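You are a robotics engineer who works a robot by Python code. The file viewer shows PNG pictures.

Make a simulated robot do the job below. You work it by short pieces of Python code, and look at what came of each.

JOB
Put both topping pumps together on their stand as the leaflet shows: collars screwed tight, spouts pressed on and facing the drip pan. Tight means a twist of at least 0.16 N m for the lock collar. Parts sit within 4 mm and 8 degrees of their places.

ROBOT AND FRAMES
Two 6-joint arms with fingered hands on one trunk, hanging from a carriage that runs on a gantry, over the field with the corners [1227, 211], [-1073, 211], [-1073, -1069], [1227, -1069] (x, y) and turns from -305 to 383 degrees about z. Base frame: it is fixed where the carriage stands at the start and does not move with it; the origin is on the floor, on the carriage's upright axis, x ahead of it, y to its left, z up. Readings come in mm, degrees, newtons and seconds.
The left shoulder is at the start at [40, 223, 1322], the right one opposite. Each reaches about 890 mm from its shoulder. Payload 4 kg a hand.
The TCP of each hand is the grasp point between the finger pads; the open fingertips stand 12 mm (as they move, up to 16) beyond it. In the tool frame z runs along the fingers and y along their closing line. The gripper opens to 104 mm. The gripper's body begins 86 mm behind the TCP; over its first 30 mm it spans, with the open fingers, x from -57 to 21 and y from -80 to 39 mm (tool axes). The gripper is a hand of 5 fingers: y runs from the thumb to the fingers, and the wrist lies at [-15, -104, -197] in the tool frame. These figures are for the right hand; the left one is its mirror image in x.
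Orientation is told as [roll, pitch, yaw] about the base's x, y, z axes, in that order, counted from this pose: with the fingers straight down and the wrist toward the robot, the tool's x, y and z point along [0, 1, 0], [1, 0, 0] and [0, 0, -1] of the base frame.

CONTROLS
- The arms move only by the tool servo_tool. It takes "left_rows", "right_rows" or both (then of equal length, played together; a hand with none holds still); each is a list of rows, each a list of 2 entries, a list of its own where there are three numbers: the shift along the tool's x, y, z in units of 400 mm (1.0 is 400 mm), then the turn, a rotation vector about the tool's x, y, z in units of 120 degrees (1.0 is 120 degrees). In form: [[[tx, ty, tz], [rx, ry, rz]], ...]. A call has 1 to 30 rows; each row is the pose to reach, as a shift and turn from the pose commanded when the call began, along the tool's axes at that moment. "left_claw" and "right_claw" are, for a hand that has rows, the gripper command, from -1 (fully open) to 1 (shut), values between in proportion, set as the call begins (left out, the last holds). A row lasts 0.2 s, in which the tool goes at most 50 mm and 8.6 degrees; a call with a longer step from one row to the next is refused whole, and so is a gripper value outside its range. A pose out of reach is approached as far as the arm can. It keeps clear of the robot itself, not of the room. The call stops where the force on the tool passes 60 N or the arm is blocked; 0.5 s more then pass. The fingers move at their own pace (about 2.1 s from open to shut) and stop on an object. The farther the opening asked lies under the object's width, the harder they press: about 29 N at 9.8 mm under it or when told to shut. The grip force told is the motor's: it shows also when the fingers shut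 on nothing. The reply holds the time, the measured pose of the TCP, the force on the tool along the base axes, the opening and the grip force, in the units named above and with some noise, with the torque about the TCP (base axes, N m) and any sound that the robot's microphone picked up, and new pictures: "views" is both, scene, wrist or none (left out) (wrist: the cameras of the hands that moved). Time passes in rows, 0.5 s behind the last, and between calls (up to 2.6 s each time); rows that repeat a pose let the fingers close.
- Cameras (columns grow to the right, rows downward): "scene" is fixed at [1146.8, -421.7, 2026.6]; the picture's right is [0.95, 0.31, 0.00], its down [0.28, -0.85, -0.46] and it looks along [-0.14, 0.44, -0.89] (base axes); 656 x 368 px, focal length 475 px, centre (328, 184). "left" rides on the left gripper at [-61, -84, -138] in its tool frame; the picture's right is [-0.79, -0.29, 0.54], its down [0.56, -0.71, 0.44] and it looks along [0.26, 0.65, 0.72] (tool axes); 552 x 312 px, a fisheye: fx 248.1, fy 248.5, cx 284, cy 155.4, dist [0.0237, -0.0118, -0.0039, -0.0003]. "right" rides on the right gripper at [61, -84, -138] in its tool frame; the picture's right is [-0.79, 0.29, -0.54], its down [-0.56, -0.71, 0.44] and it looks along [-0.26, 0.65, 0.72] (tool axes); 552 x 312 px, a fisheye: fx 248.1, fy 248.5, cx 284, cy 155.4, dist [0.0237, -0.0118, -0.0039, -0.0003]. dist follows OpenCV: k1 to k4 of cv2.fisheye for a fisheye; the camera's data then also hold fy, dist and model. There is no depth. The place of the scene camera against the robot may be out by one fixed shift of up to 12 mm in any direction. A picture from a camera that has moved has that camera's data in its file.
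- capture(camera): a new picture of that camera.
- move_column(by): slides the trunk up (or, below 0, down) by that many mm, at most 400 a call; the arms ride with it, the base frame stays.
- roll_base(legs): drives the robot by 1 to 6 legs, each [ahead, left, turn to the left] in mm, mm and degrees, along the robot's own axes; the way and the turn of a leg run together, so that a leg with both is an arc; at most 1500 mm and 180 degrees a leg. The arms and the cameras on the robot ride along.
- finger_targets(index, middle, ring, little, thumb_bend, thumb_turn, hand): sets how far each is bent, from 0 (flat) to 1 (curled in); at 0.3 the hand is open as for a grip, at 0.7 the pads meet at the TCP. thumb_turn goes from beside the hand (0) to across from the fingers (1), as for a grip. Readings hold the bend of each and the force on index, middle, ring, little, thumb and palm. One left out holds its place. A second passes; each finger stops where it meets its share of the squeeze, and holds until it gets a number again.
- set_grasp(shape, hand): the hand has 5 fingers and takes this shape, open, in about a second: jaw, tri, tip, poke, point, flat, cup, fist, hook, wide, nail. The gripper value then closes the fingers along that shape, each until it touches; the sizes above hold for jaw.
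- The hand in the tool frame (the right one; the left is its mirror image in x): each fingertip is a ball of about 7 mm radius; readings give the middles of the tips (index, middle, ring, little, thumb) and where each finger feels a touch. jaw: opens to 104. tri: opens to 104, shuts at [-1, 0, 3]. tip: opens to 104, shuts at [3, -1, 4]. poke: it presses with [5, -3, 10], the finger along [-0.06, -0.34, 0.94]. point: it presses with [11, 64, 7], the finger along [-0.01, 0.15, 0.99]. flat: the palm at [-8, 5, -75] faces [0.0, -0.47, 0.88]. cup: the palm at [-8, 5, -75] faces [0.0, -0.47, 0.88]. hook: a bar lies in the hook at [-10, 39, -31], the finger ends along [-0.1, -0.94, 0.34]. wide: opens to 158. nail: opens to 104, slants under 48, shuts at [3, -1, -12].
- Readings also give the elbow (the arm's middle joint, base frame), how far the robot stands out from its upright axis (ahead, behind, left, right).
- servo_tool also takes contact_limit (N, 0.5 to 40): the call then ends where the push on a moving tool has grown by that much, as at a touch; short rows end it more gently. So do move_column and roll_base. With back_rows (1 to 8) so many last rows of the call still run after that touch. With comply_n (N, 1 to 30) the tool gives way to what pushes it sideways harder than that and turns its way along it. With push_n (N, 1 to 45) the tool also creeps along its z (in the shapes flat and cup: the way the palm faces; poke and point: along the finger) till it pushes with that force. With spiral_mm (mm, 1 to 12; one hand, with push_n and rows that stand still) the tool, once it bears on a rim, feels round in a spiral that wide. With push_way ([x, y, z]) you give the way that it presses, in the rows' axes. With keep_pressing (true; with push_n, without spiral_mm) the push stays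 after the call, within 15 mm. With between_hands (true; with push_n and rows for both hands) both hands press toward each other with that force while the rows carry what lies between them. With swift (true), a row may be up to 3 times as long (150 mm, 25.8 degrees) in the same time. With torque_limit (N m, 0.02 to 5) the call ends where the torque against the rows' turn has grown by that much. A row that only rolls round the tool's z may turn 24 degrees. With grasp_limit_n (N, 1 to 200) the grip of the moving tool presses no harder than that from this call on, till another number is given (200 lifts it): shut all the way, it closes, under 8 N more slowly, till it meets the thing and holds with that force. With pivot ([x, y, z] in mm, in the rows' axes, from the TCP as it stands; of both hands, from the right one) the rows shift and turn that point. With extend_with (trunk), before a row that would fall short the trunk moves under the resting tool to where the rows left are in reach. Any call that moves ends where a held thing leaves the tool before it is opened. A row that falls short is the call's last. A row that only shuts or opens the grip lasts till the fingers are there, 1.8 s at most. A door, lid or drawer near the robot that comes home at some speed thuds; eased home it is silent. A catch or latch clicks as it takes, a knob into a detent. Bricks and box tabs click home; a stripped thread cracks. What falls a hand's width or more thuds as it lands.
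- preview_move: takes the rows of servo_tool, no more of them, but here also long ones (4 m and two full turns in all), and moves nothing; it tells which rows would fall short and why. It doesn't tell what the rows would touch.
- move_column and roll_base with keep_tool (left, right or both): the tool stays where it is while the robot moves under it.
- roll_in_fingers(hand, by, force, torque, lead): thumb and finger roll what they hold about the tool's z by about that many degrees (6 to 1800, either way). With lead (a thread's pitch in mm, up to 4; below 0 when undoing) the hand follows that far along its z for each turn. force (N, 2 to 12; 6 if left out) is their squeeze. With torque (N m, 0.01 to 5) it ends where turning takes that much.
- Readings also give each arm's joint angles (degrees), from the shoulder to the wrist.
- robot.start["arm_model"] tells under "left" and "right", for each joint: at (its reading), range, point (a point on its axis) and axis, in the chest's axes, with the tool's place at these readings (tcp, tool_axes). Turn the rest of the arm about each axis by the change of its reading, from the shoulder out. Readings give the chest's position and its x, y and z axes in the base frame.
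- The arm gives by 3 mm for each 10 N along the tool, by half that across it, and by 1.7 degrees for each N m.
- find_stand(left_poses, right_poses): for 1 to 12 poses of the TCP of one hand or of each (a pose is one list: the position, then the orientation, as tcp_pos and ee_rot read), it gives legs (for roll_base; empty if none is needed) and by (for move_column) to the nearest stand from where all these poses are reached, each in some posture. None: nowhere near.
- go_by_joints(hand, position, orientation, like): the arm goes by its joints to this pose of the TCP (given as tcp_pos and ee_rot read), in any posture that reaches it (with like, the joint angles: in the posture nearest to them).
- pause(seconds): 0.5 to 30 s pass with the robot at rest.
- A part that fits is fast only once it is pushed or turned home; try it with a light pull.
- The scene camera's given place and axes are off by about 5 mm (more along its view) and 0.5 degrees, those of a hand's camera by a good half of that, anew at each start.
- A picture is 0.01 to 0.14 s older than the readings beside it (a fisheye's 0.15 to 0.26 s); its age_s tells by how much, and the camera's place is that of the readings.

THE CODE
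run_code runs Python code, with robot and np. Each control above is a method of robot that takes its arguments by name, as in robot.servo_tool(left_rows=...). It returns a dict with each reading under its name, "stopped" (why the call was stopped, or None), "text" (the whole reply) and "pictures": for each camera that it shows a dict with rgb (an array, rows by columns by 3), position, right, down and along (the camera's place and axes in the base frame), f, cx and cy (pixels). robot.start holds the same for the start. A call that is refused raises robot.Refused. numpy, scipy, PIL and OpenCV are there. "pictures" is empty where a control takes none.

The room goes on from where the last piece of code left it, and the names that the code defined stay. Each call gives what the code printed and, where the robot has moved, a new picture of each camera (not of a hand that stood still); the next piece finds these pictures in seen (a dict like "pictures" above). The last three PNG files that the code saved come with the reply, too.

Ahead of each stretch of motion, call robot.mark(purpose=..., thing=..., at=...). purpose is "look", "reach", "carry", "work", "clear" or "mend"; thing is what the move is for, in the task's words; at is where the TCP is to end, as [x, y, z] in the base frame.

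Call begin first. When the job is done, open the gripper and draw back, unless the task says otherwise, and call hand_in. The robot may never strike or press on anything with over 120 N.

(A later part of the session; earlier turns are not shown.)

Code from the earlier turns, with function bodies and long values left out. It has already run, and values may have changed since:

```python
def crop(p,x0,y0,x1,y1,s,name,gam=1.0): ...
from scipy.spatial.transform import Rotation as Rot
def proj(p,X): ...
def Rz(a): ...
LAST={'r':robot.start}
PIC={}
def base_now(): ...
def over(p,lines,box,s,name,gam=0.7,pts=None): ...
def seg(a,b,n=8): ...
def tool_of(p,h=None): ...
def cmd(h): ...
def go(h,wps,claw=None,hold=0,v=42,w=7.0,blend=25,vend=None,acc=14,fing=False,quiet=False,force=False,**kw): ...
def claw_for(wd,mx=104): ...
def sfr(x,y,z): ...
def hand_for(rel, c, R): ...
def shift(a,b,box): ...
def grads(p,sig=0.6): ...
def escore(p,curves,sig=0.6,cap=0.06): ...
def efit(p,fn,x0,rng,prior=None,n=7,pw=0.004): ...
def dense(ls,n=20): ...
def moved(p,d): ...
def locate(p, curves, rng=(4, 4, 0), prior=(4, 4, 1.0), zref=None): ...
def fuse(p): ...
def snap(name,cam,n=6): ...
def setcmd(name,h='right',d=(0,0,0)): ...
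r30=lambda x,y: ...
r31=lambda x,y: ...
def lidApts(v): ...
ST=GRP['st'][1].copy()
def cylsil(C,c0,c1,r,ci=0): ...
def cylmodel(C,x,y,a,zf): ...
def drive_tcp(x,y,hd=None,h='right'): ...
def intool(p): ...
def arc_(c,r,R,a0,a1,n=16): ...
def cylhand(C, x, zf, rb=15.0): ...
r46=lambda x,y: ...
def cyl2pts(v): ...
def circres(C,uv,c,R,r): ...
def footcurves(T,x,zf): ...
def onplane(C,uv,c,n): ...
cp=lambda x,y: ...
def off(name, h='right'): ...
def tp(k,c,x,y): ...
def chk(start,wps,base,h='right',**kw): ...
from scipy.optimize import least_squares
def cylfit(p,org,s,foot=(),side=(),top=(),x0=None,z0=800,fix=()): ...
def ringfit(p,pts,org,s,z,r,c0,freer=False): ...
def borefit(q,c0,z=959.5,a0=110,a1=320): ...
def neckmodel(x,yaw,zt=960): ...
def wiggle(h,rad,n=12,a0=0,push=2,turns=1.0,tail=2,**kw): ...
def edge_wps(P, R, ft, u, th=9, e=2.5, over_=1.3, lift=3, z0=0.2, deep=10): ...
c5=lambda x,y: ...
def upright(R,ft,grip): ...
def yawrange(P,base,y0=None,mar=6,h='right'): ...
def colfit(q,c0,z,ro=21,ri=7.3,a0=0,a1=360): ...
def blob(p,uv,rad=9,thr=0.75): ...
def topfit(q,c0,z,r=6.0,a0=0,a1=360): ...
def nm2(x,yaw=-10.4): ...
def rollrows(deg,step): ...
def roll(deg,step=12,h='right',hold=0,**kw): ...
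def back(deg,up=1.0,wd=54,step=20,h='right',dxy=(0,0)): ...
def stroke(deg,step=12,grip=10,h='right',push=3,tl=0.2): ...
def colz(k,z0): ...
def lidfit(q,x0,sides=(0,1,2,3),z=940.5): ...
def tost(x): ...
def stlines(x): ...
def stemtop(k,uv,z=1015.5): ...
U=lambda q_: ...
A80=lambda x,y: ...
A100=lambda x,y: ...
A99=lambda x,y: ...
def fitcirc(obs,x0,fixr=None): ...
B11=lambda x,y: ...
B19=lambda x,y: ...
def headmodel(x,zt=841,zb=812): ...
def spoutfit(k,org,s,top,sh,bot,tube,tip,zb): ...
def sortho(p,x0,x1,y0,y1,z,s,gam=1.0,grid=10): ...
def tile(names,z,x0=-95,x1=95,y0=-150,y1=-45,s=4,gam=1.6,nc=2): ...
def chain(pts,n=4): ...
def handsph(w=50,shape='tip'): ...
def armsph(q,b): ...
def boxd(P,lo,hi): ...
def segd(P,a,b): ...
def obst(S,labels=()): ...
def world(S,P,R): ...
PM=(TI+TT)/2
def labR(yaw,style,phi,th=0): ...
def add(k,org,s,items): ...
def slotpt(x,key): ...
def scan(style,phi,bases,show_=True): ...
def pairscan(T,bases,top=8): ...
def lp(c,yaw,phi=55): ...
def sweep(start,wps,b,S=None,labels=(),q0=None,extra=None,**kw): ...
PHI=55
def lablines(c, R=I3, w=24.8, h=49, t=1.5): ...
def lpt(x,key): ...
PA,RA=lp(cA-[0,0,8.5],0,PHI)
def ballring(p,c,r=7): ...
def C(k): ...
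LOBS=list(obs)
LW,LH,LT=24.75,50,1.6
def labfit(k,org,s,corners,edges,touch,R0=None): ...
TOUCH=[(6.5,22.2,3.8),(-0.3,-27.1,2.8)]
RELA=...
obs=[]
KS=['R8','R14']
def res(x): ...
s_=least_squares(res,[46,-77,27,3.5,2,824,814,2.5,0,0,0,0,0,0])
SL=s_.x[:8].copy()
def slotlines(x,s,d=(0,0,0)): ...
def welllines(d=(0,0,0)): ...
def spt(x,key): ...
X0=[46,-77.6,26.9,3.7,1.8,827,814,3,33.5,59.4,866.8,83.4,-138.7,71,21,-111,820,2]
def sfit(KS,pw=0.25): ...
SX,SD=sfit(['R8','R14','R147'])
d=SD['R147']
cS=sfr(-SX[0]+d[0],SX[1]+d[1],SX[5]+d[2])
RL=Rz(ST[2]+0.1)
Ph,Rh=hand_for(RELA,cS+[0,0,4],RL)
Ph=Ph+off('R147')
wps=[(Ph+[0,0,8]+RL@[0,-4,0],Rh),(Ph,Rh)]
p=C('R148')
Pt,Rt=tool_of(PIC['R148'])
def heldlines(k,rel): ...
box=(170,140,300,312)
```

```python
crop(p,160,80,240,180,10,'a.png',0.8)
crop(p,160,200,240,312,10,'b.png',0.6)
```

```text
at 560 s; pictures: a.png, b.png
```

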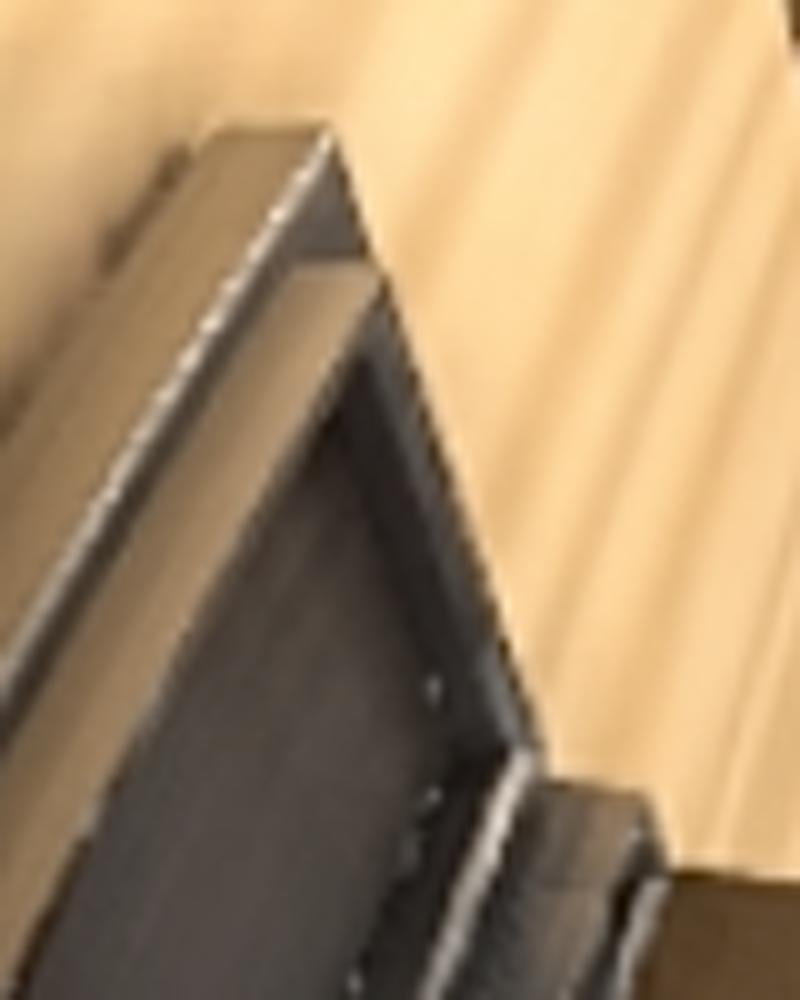

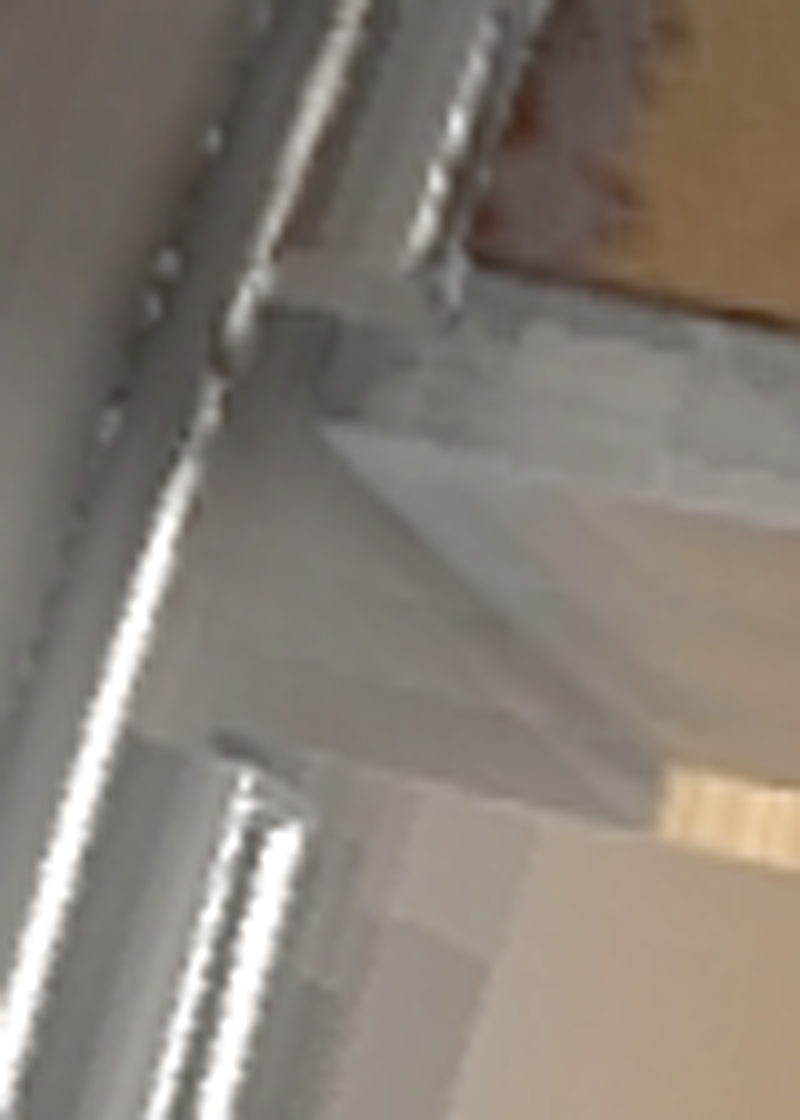

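```python
add('R148',(160,80),10,[((331,126),(-1,0,0,'pl')),((385,268),(-1,0,-1,'ro')),((290,262),(-1,0,-1,'rb')),((541,755),(-1,0,1,'ro')),((648,793),(-1,-1,-1,'ot'))])
add('R148',(160,200),10,[((405,272),(-1,1,-1,'ot')),((455,328),(-1,1,1,'ot')),((316,424),(-1,1,-1,'wb')),((245,766),(1,-1,-1,'ot')),((310,803),(1,-1,1,'ot'))])
add('R148',(170,140),7,[((702,1010),(-1,1,1,'wt')),((584,1045),(1,-1,-1,'wt'))])
SX,SD=sfit(['R8','R14','R147','R148'])
d=SD['R148']; cS=sfr(-SX[0]+d[0],SX[1]+d[1],SX[5]+d[2])
lb=Pt+Rt@RELA[0]; print('label bottom - slot top (stand axes)',Rz(-ST[2])@(lb-cS),'rot',np.degrees(Rot.from_matrix(Rz(-ST[2]-d[3])@Rt@RELA[1]).as_rotvec()))
over(p,slotlines(SX,-1,d[:3])+slotlines(SX,1,d[:3])+heldlines('R148',RELA),box,7,'b.png',0.8)
```

```text
[  46.14  -77.91   27.      3.65    1.79  826.89  813.29    3.29   34.02   59.14  866.08   83.21 -139.26   71.71   21.96 -112.12  819.86    2.08] rms 0.47
R8 shift [-0.37  0.2   0.08  0.01] slot y,z [-77.71 826.97] sd [0.17 0.22 0.87]
R14 shift [-0.27  0.51 -0.4  -0.01] slot y,z [-77.4  826.49] sd [0.8  0.22 1.53]
R147 shift [ 2.74 -0.15  0.54  0.15] slot y,z [-78.06 827.43] sd [0.33 0.79 0.42]
R148 shift [-0.3  -0.89 -0.21 -0.1 ] slot y,z [-78.8  826.68] sd [0.2  0.71 0.33]
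label bottom - slot top (stand axes) [ 1.46 -0.76  3.57] rot [ 0.16  0.25 -0.04]
at 560 s; pictures: b.png
```

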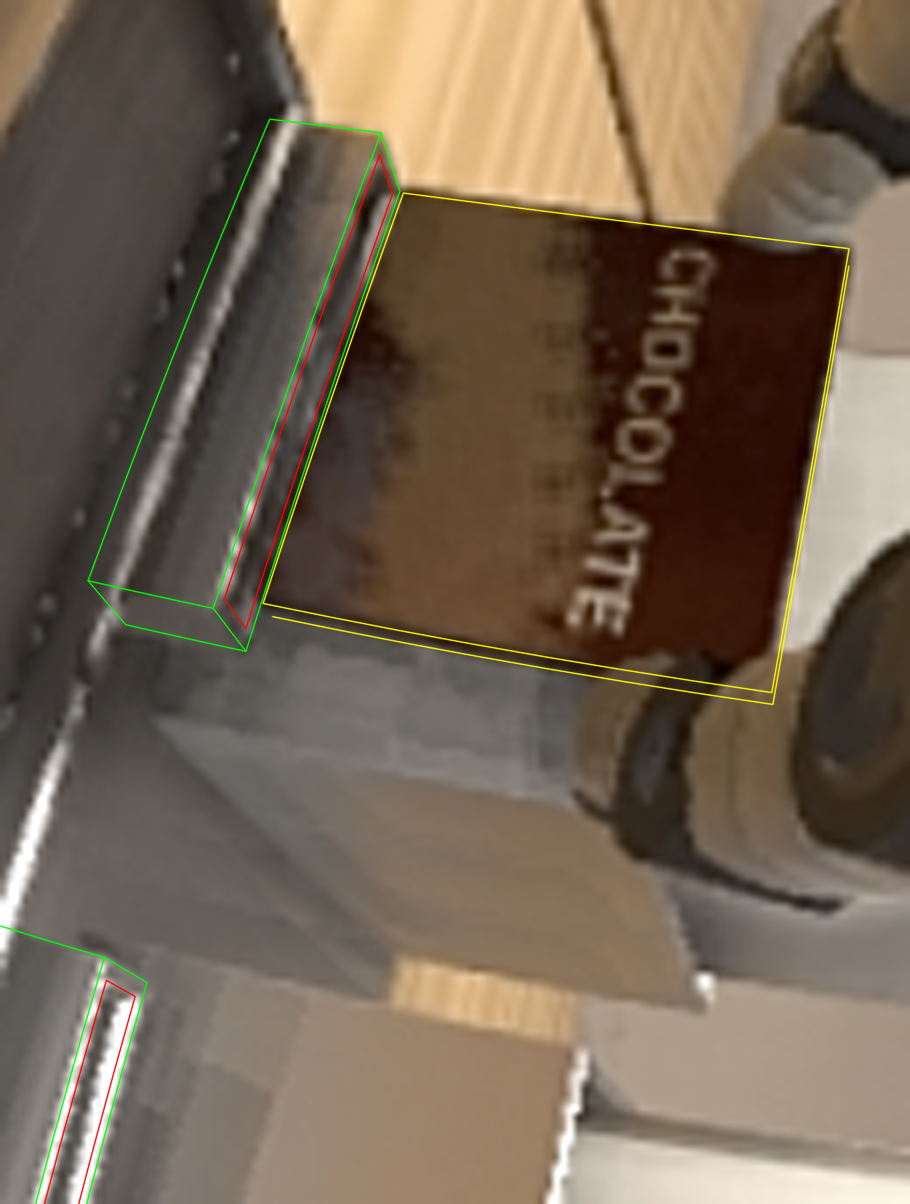

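```python
P,R=cmd('right'); P1=P+Rz(ST[2])@[-1.5,0.8,0]
r=go('right',[(P1+[0,0,-1],R),(P1+[0,0,-17.6],R)],v=4,acc=2,blend=1,vend=1.2,hold=1,contact_limit=2.0,fing=True)
snap('R149','right'); p=C('R149'); Pt,Rt=tool_of(PIC['R149']); print(Pt-tool_of(PIC['R148'])[0])
over(p,heldlines('R149',RELA),box,7,'b.png',0.7)
```

```text
t=561.6 stop=None base=[197.9, -384.6, 90.2] chest z=1321
 right p=[517.7, 188.7, 860.0] rot=[-55.2, -8.2, 166.6] F=[-1.2, -0.6, 1.6] T=[-0.01, 0.07, -0.03] w=43.5 g=9.3 q=[2.0, 23.3, 0.0, 94.6, 69.5, -40.4, -111.1]
  tips=[[8.0, 25.7, 3.8], [-9.9, -1.8, -58.0], [-26.8, -3.7, -65.3], [-42.9, -7.5, -70.5], [0.2, -33.0, 2.6]] ff=[9.3, 0.1, 0.0, 0.1, 8.1, 0.1] bend=[0.55, 1.0, 1.0, 1.0, 0.52, 1.0]
  >> right_touch: [[6.9, 20.8, 3.5], -, -, -, [0.3, -27.0, 3.5]] | right joints allow a turn about the tool's z of: [50.0, -100.0]
  now right [516.18 188.31 859.28] [-55.12  -8.05 166.73] cmd [517.67 188.91 859.12]
[ -0.84   1.62 -16.32]
at 562 s; pictures: scene, right, b.png
```

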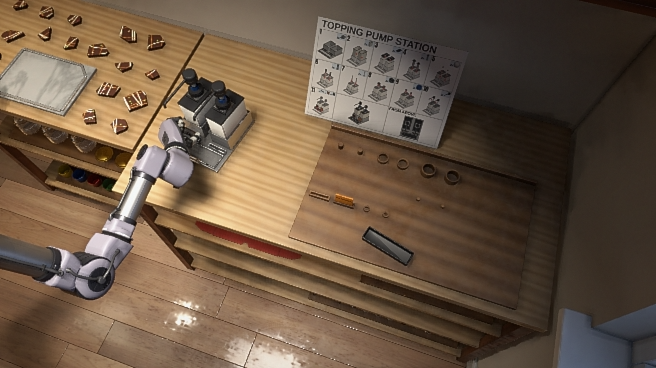

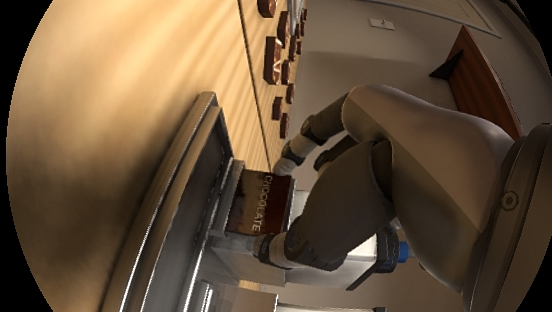

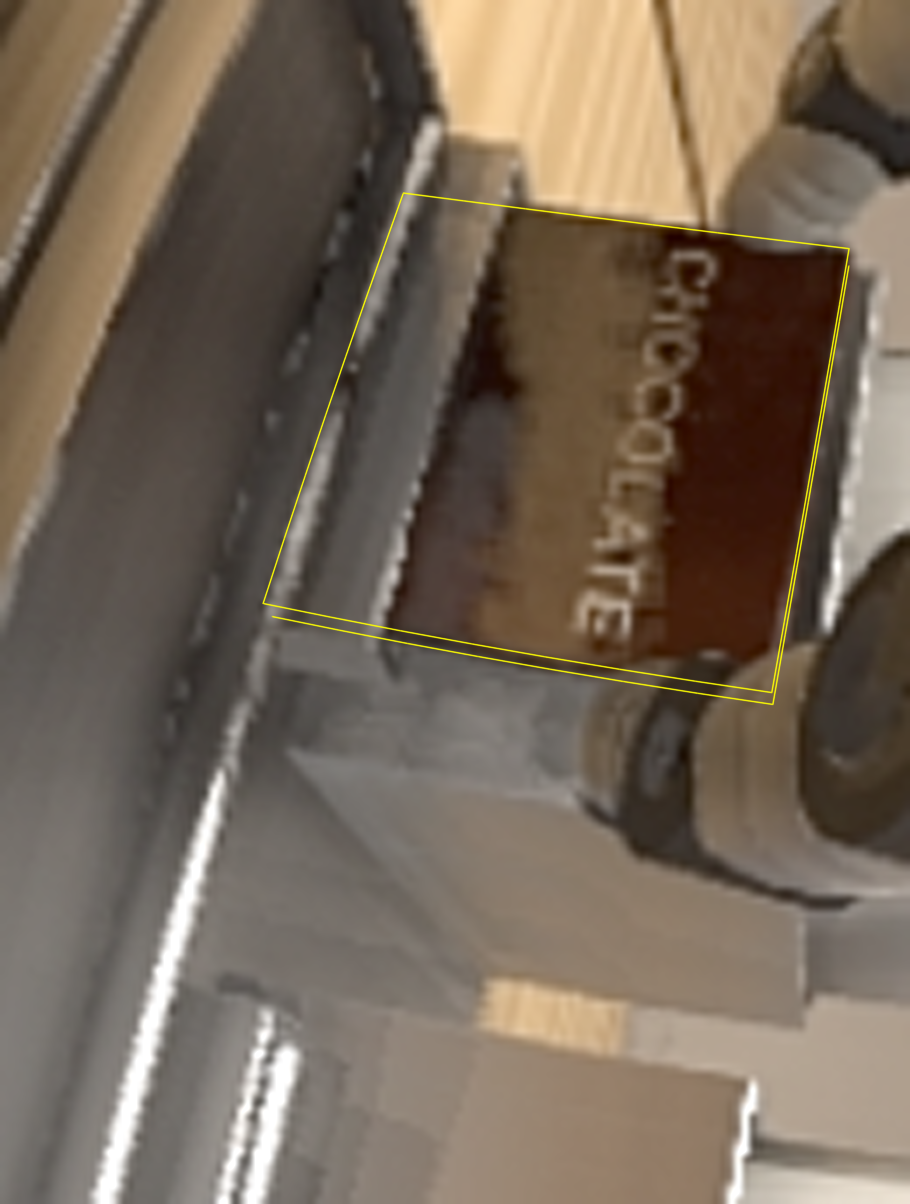

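```python
P,R=cmd('right'); back=P-R[:,2]*50+[0,0,4]
robot.mark(purpose='clear',thing='chocolate label',at=[float(v) for v in back])
r=go('right',[(P+[0,0,0.3],R)],claw=claw_for(61),hold=2,fing=True)
snap('R150','right'); p=C('R150')
over(p,heldlines('R150',RELA),box,7,'a.png',0.7)
print(r['right_gripper_width'])
```

```text
t=563.2 stop=None base=[197.9, -384.7, 90.2] chest z=1321
 right p=[518.1, 188.3, 860.5] rot=[-55.2, -8.1, 166.6] F=[-0.2, -0.2, -0.2] T=[0.0, 0.0, -0.01] w=64.1 g=0.1 q=[1.9, 23.4, 0.0, 94.7, 69.3, -40.4, -110.9]
  tips=[[9.1, 37.0, 5.2], [-9.5, -3.5, -47.4], [-26.2, -7.3, -56.0], [-42.0, -9.8, -62.8], [0.0, -39.1, 3.7]] ff=[0.0, 0.1, 0.1, 0.0, 0.1, 0.0] bend=[0.47, 0.93, 0.95, 0.97, 0.44, 1.0]
  >> left_mean force: [-0.19, -0.2, -0.23] | right_mean force: [0.12, 0.15, 0.25] | right joints allow a turn about the tool's z of: [50.0, -100.0]
  now right [517.62 188.59 860.06] [-55.06  -8.14 166.84] cmd [517.67 188.91 859.42]
64.1
at 563 s; pictures: scene, right, a.png
```

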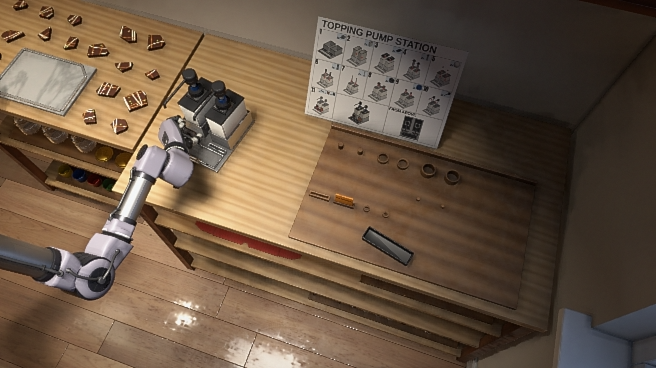

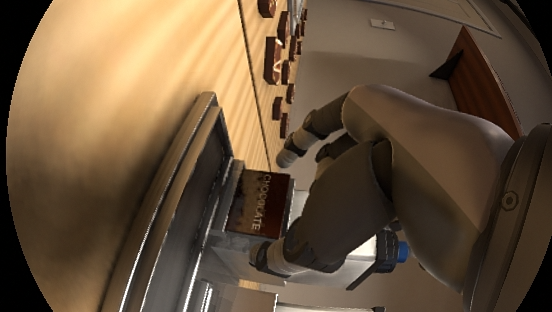

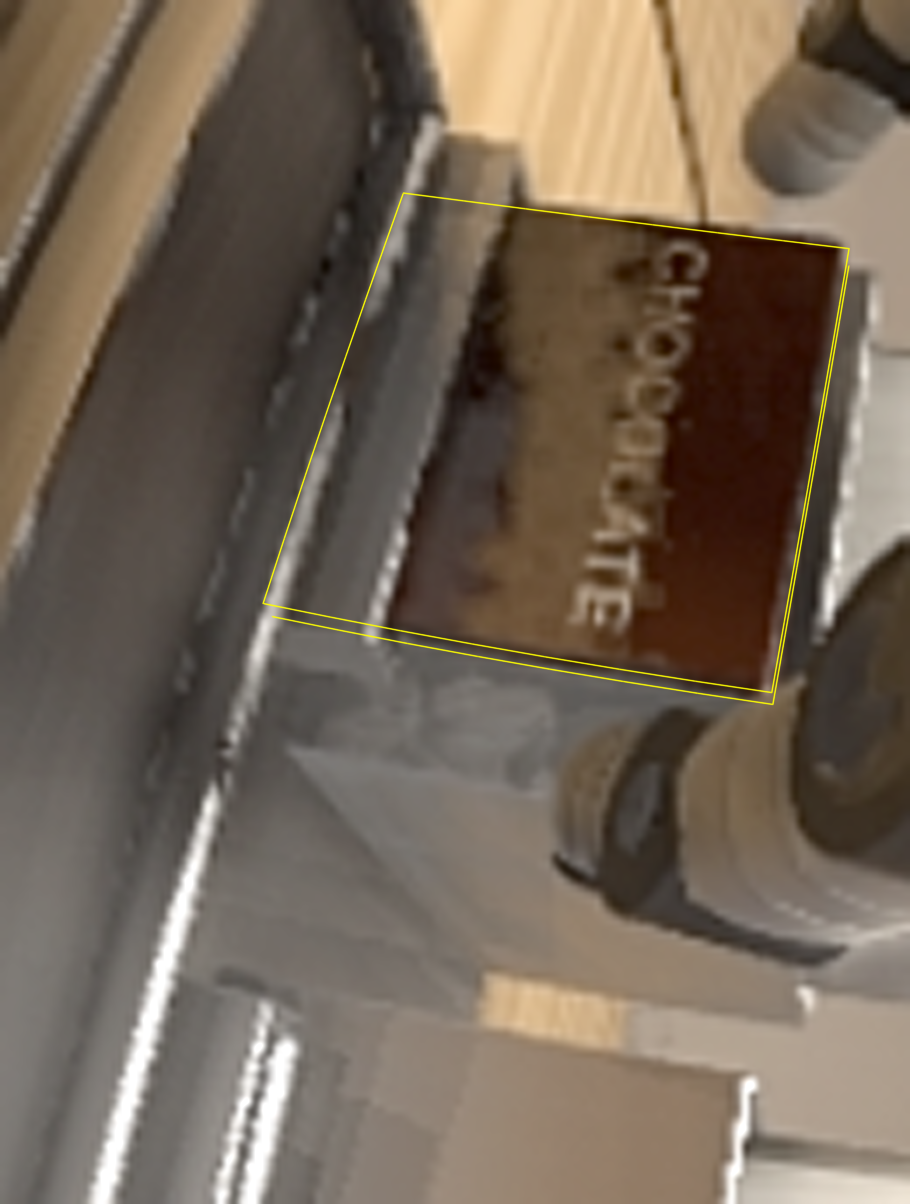

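```python
back=P-R[:,2]*50+[0,0,-2]
wps=[(P-R[:,2]*22,R),(back,RA)]
sweep(cmd('right'),wps,base_now(),handsph(62))
r=go('right',wps,v=26,acc=12,blend=8)
snap('R151','right')
LB=np.array([1017.5,126.8,862]); PB,_=lp(LB-[0,0,8.5],0,PHI); preB=PB-RA[:,2]*46
robot.mark(purpose='reach',thing='caramel label',at=[float(v) for v in PB])
r=drive_tcp(preB[0],preB[1],90)
snap('R152','right'); p=C('R152')
over(p,lablines(LB,w=24.7,h=50),(170,140,320,312),7,'a.png',0.6)
```

```text
rows 5 err 0.0 mar 42 step 5 -3..2 24..32 95..102 68..80 -46..-40 -114..-109 {'index-jar': 21, 'index-plate': 34, 'thumb-jar': 22, 'thumb-plate': 31, 'curled-jar': 30}
t=564.4 stop=None base=[197.9, -384.7, 90.2] chest z=1321
 right p=[512.0, 146.8, 886.4] rot=[-54.8, -7.2, 176.5] F=[0.5, -0.5, 0.7] T=[-0.02, -0.02, -0.02] w=63.8 g=0.1 q=[-3.4, 32.2, 0.0, 102.8, 80.3, -45.2, -114.0]
  >> right joints allow a turn about the tool's z of: [50.0, -90.0]
  now right [511.83 146.09 886.05] [-54.72  -7.2  176.57] cmd [512.21 148.11 885.51]
t=567.7 stop=None base=[707.3, -444.9, 89.5] chest z=1323
 right p=[1028.3, 86.1, 885.9] rot=[-54.8, -7.2, 176.1] F=[0.5, 0.1, 0.3] T=[0.01, -0.01, -0.01] w=63.8 g=0.0 q=[-3.3, 32.1, 0.0, 102.7, 80.4, -45.3, -114.0]
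at 568 s; pictures: scene, right, left, a.png
```

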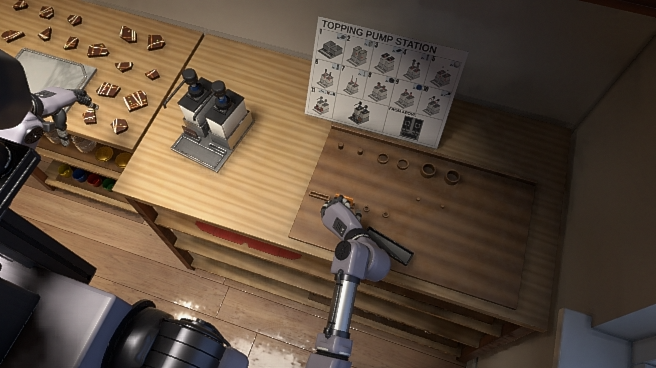

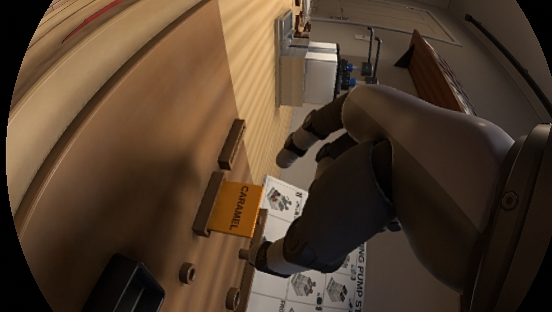

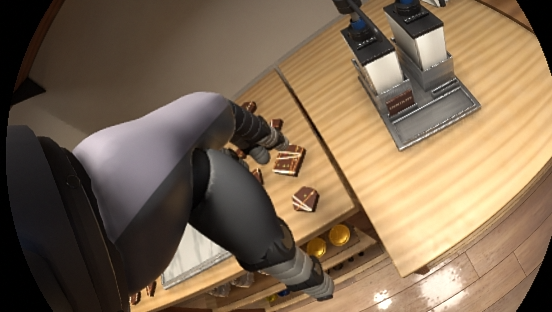

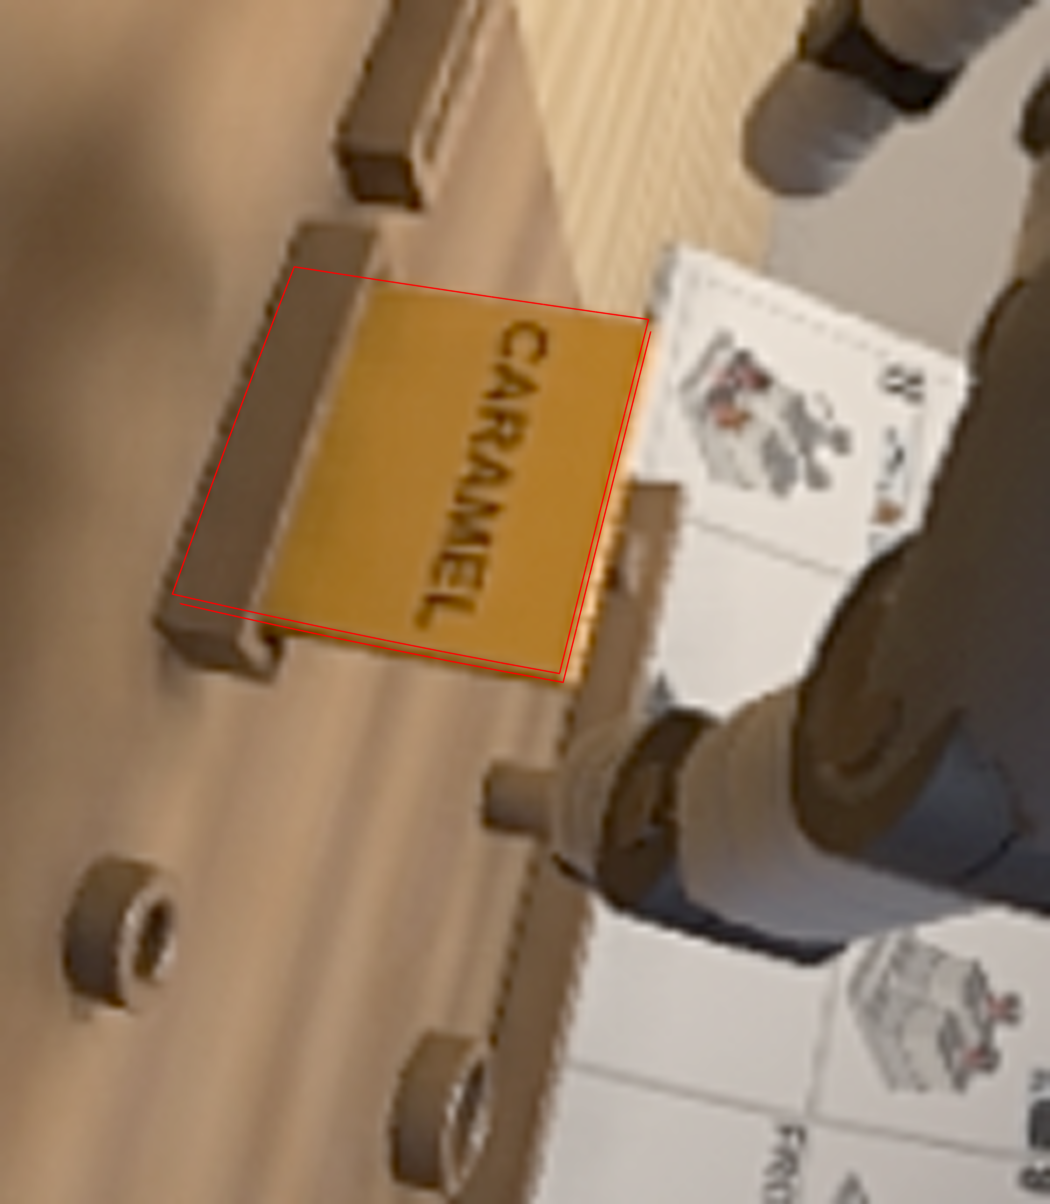

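```python
SOBS=list(obs); obs=list(LOBS)
add('R152',(170,140),7,[((654,322),('L',1,-1,-1)),((567,676),('L',1,1,-1)),((580,686),('L',1,1,1)),((298,222),('Hb',1,-1,-1)),((378,229),('Ht',1,-1,-1)),((157,622),('Hb',1,1,-1)),((238,640),('Ht',1,1,-1)),((275,683),('Ht',1,1,1)),((192,668),('Hb',1,1,1)),((336,148),('Hb',0,1,-1)),((408,153),('Ht',0,1,-1)),((427,208),('Ht',0,1,1)),((352,203),('Hb',0,1,1))])
def lfit(KS):
    def res(x):
        o=[]
        for k,uv,key in obs:
            j=10+3*KS.index(k); o+=list(proj(C(k),lpt(x,key)+x[j:j+3])[0]-uv)
        return o+list(x[10:]*0.2)
    s_=least_squares(res,[944,126,1017,126,25,1.5,862,30,6,822]+[0]*(3*len(KS))); print(np.round(s_.x,2),np.sqrt(np.mean(s_.fun**2)))
    return s_.x[[2,3,6]]+s_.x[-3:]
cB=lfit(['R143','R100','R81','R144','R152']); print(cB,off('R152'))
PM2=np.mean(TOUCH,0); print(PM,PM2)
PB=cB-[0,0,8.5]-RA@PM2+off('R152')
r=go('right',[(PB-RA[:,2]*16,RA),(PB,RA)],claw=claw_for(60),hold=2,v=20,acc=9,blend=6,fing=True)
snap('R153','right'); p=C('R153'); Pt,Rt=tool_of(PIC['R153']); tips=np.array(r['right_fingertips'])
crop(p,170,100,320,280,7,'a.png',0.6)
over(p,lablines(cB,w=24.7,h=50)+[(ballring(p,Pt+Rt@tips[i]),1) for i in(0,4)],(170,100,320,280),7,'b.png',0.6)
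```

```text
[ 945.4   126.84 1017.63  127.1    24.63    1.81  861.83   29.7     7.14  823.31   -0.88    0.26    0.56    0.89   -0.84    0.01   -0.38    1.54   -0.47
   -0.03   -1.08   -0.19    0.39    0.11    1.39] 0.4141228208264495
[1018.02  127.21  863.22] [-0.22 -0.23  0.84]
[ 4.4  -0.5   3.25] [ 3.1  -2.45  3.3 ]
t=569.1 stop=None base=[707.8, -445.0, 89.5] chest z=1323
 right p=[1015.0, 126.1, 859.0] rot=[-54.9, -7.2, 176.6] F=[-0.6, -1.0, -0.6] T=[-0.02, 0.0, -0.02] w=61.1 g=0.0 q=[5.4, 24.8, 0.0, 91.1, 78.4, -49.8, -121.0]
  tips=[[9.7, 35.8, 4.9], [-8.8, -4.2, -47.1], [-26.3, -7.3, -56.1], [-41.8, -10.2, -61.3], [-0.2, -38.9, 3.3]] ff=[0.0, 0.0, 0.1, 0.0, 0.1, 0.0] bend=[0.47, 0.93, 0.95, 0.96, 0.47, 1.0]
  >> left_mean force: [0.05, 0.21, -0.5] | right_mean force: [0.05, 0.27, 0.2] | right joints allow a turn about the tool's z of: [60.0, -80.0]
  now right [1014.73  127.09  859.24] [-54.81  -7.31 176.61] cmd [1015.87  126.19  860.26]
at 569 s; pictures: scene, right, a.png, b.png
```

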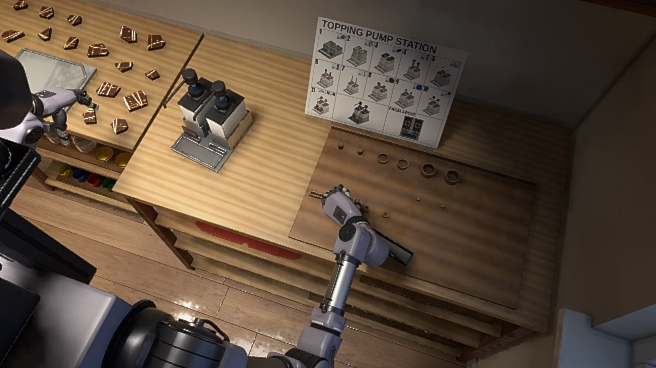

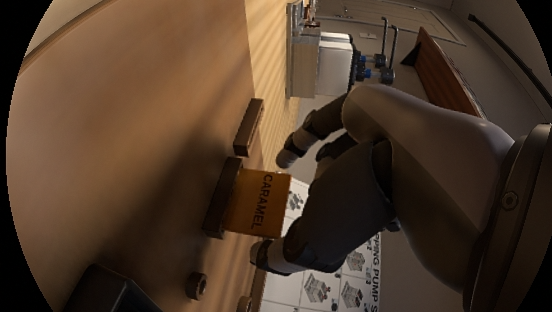

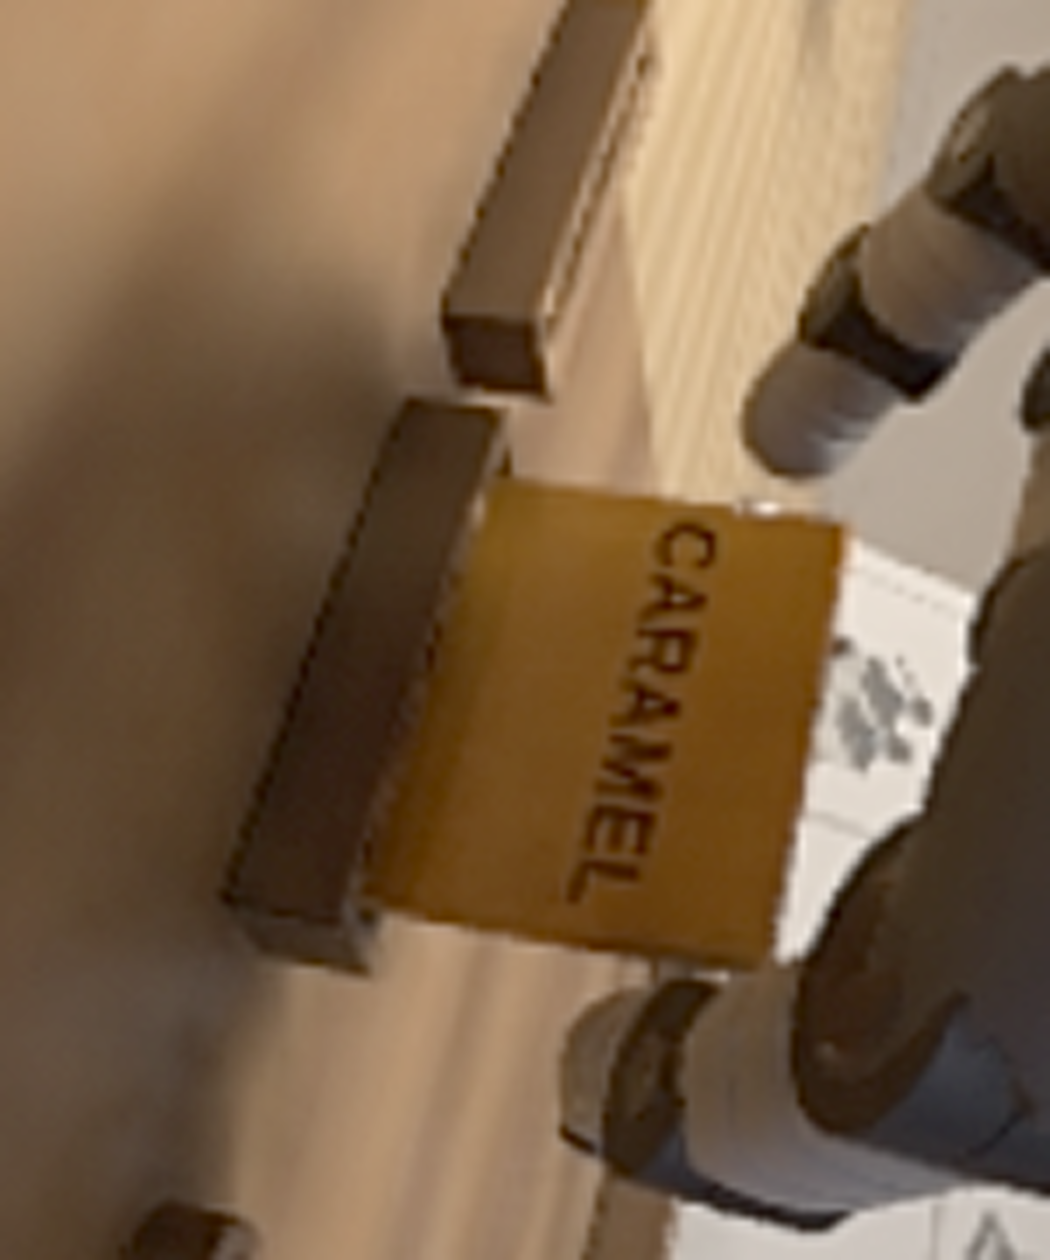

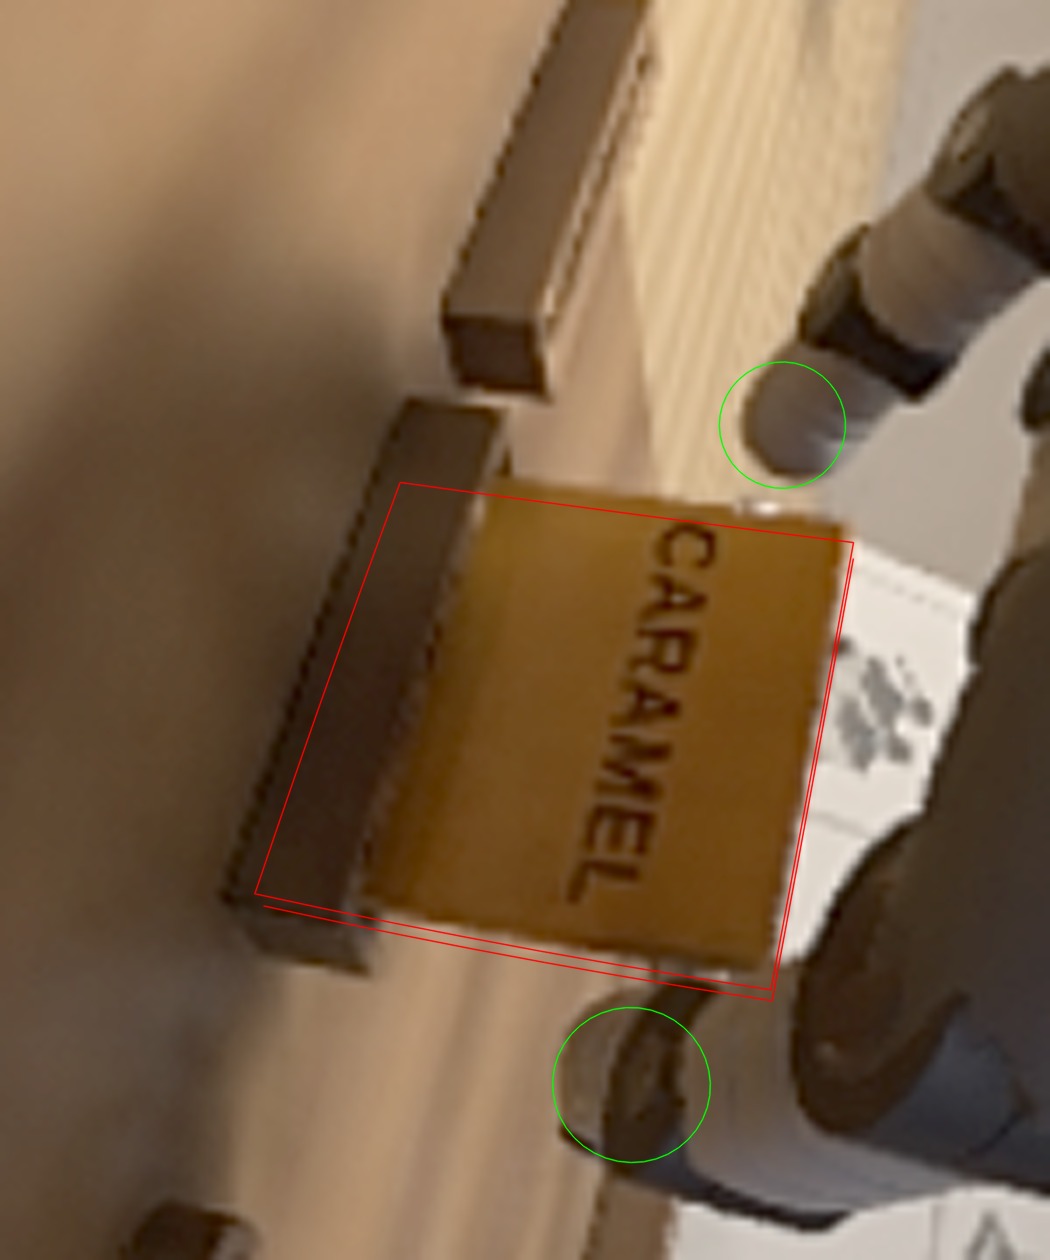

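```python
r=go('right',[],claw=1,hold=3,grasp_limit_n=9,fing=True)
if 38<r['right_gripper_width']<50 and r['right_gripper_force']>6:
    robot.mark(purpose='carry',thing='caramel label',at=[float(v) for v in sfr(44,-78,860)])
    P,R=cmd('right')
    r=go('right',[(P+[0,0,32],R)],hold=1,v=14,acc=6,fing=True)
    snap('R154','right'); p=C('R154')
    crop(p,170,140,320,300,7,'a.png',0.6)
    over(p,heldlines('R154',RELA),(170,140,320,300),7,'b.png',0.6)
```

```text
t=571.0 stop=None base=[707.8, -445.0, 89.5] chest z=1323
 right p=[1015.2, 125.8, 858.8] rot=[-54.9, -7.3, 176.6] F=[0.6, 0.6, -0.3] T=[-0.02, 0.03, 0.04] w=43.6 g=9.1 q=[5.3, 24.8, 0.0, 91.1, 78.4, -49.8, -121.0]
  tips=[[7.8, 27.1, 3.9], [-10.3, -4.2, -55.9], [-27.2, -6.5, -63.3], [-42.3, -9.3, -68.6], [-1.1, -31.4, 3.2]] ff=[9.0, 0.0, 0.0, 0.1, 9.2, 0.0] bend=[0.54, 0.99, 1.0, 1.0, 0.53, 1.0]
  >> left_mean force: [-0.18, 0.12, -0.14] | right_mean force: [-0.17, 0.07, -0.1] | right_touch: [[7.2, 22.7, 4.6], -, -, -, [0.2, -26.9, 2.3]] | right joints allow a turn about the tool's z of: [60.0, -80.0]
  now right [1014.89  126.8   859.12] [-54.78  -7.29 176.58] cmd [1015.87  126.19  860.26]
t=572.5 stop=None base=[707.8, -445.0, 89.5] chest z=1323
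 right p=[1014.8, 126.1, 891.6] rot=[-54.9, -7.3, 176.6] F=[0.5, 0.1, 0.3] T=[0.0, -0.04, -0.05] w=44.1 g=9.1 q=[4.6, 26.7, 0.0, 97.0, 75.8, -50.5, -114.2]
  tips=[[7.8, 27.1, 3.9], [-10.3, -3.7, -58.2], [-26.9, -4.8, -65.6], [-43.0, -8.0, -70.7], [-0.4, -31.5, 3.0]] ff=[8.6, 0.0, 0.1, 0.0, 8.6, 0.1] bend=[0.55, 1.0, 1.0, 1.0, 0.53, 1.0]
  >> right_touch: [[7.1, 23.0, 3.9], -, -, -, [-0.2, -27.8, 2.9]] | right joints allow a turn about the tool's z of: [70.0, -80.0]
  now right [1014.22  125.81  892.74] [-54.74  -7.29 176.64] cmd [1015.87  126.19  892.26]
at 573 s; pictures: scene, right, a.png, b.png
```

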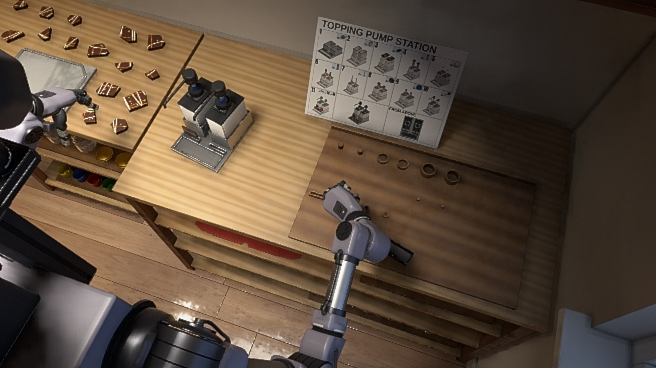

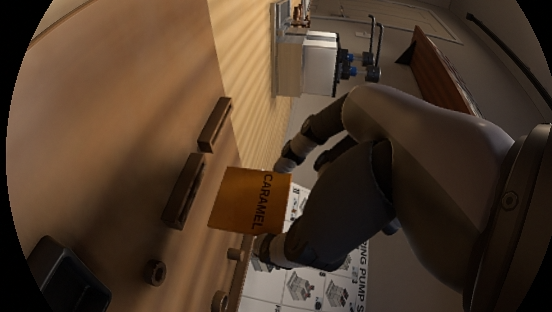

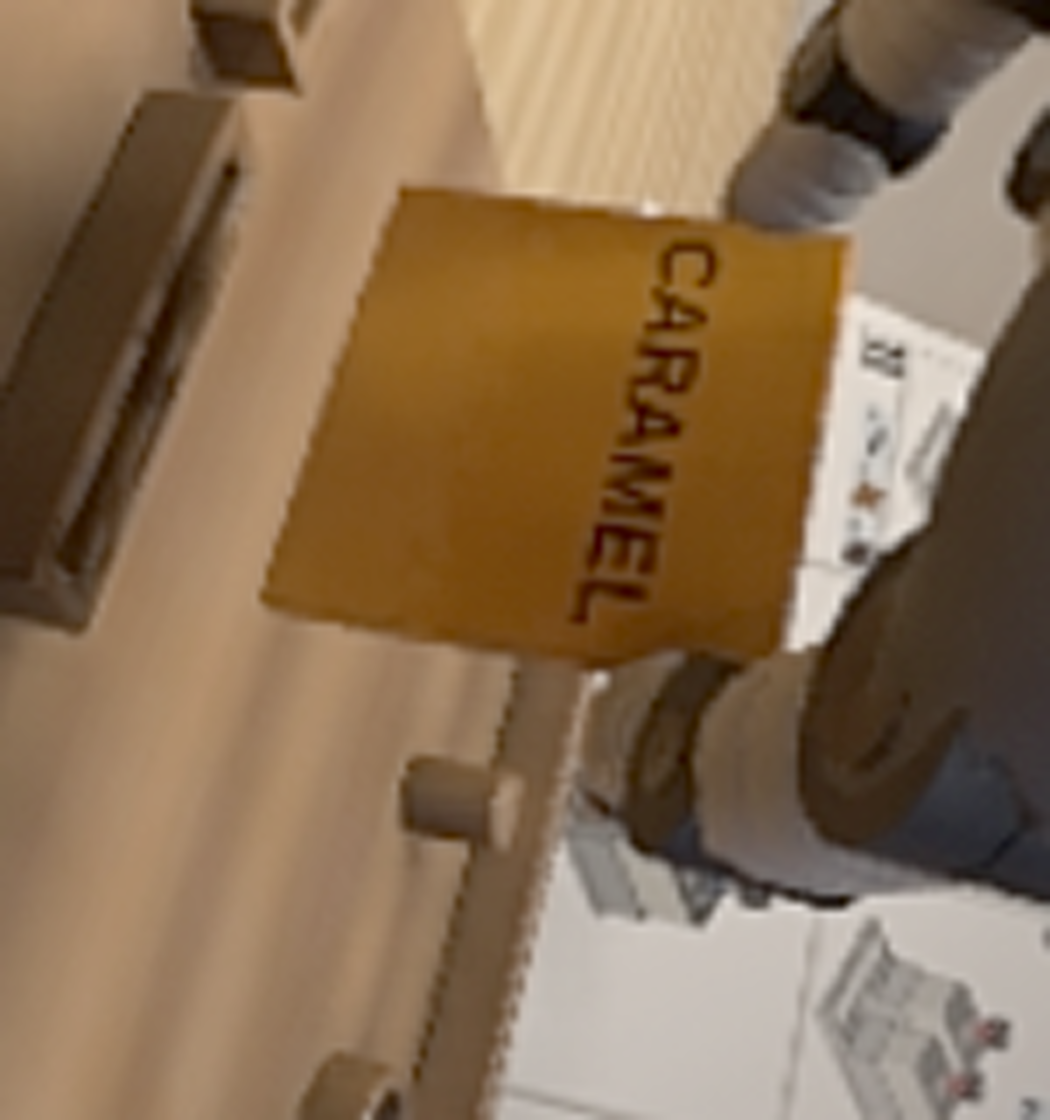

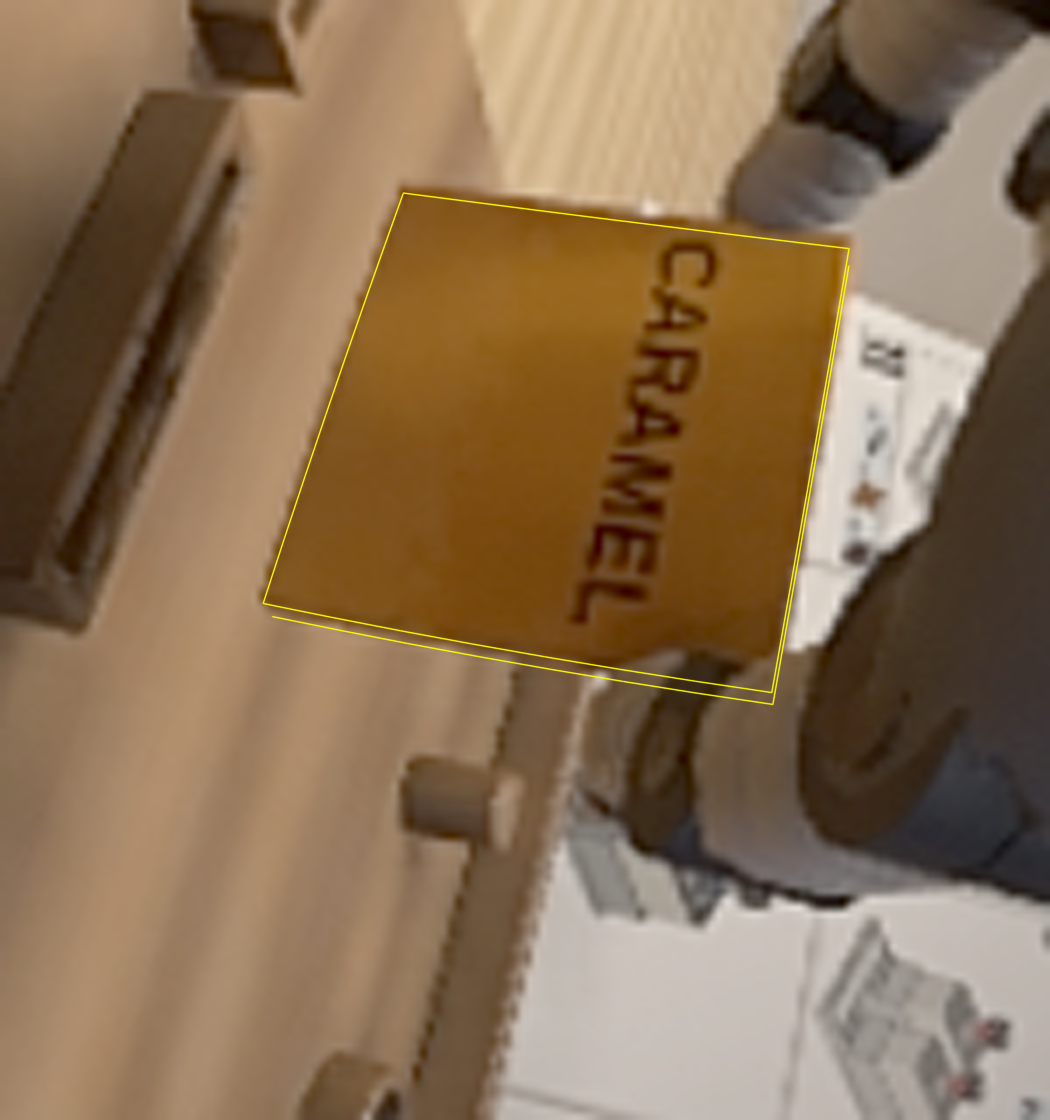

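```python
RELB=labfit('R154',(170,140),7,[((400,186),(-1,-1,1)),((260,598),(1,-1,1)),((270,612),(1,1,1)),((852,239),(-1,-1,0))],
   [((783,640),(-1,1,0),(1,1,0)),((590,668),(1,1,0),(1,1,1)),((700,219),(-1,-1,0),(-1,-1,1))],[(7.1,22.8,4.1),(0,-27.4,2.7)])
print(RELB[0],RELA[0])
t=sfr(54,-116,0); r=drive_tcp(t[0],t[1],90)
snap('R155','right'); p=C('R155'); print(tost(LAST['r']['right_tcp_pos']))
box=(150,60,290,290)
crop(p,*box,6,'a.png',0.8)
over(p,slotlines(SX,-1)+slotlines(SX,1),box,6,'b.png',0.8)
```

```text
R154 [-0.9  -0.48  0.34  0.96 -0.5   1.1   0.06] rms 0.13 [0.32 0.65 0.17 0.86 0.38 0.77 0.42]
[36.79 -6.88 27.34] [36.39 -7.61 26.63]
t=575.1 stop=None base=[310.0, -437.6, 90.1] chest z=1322
 right p=[611.5, 134.6, 891.7] rot=[-54.7, -7.3, 177.2] F=[-0.1, 0.4, -0.1] T=[-0.01, 0.01, 0.02] w=44.1 g=9.4 q=[4.7, 26.6, 0.0, 96.9, 75.8, -50.6, -114.3]
  >> right_touch: [[7.2, 22.6, 3.7], -, -, -, [-0.4, -26.7, 3.0]]
[  55.06 -116.05    0.  ]
at 575 s; pictures: scene, right, left, a.png, b.png
```

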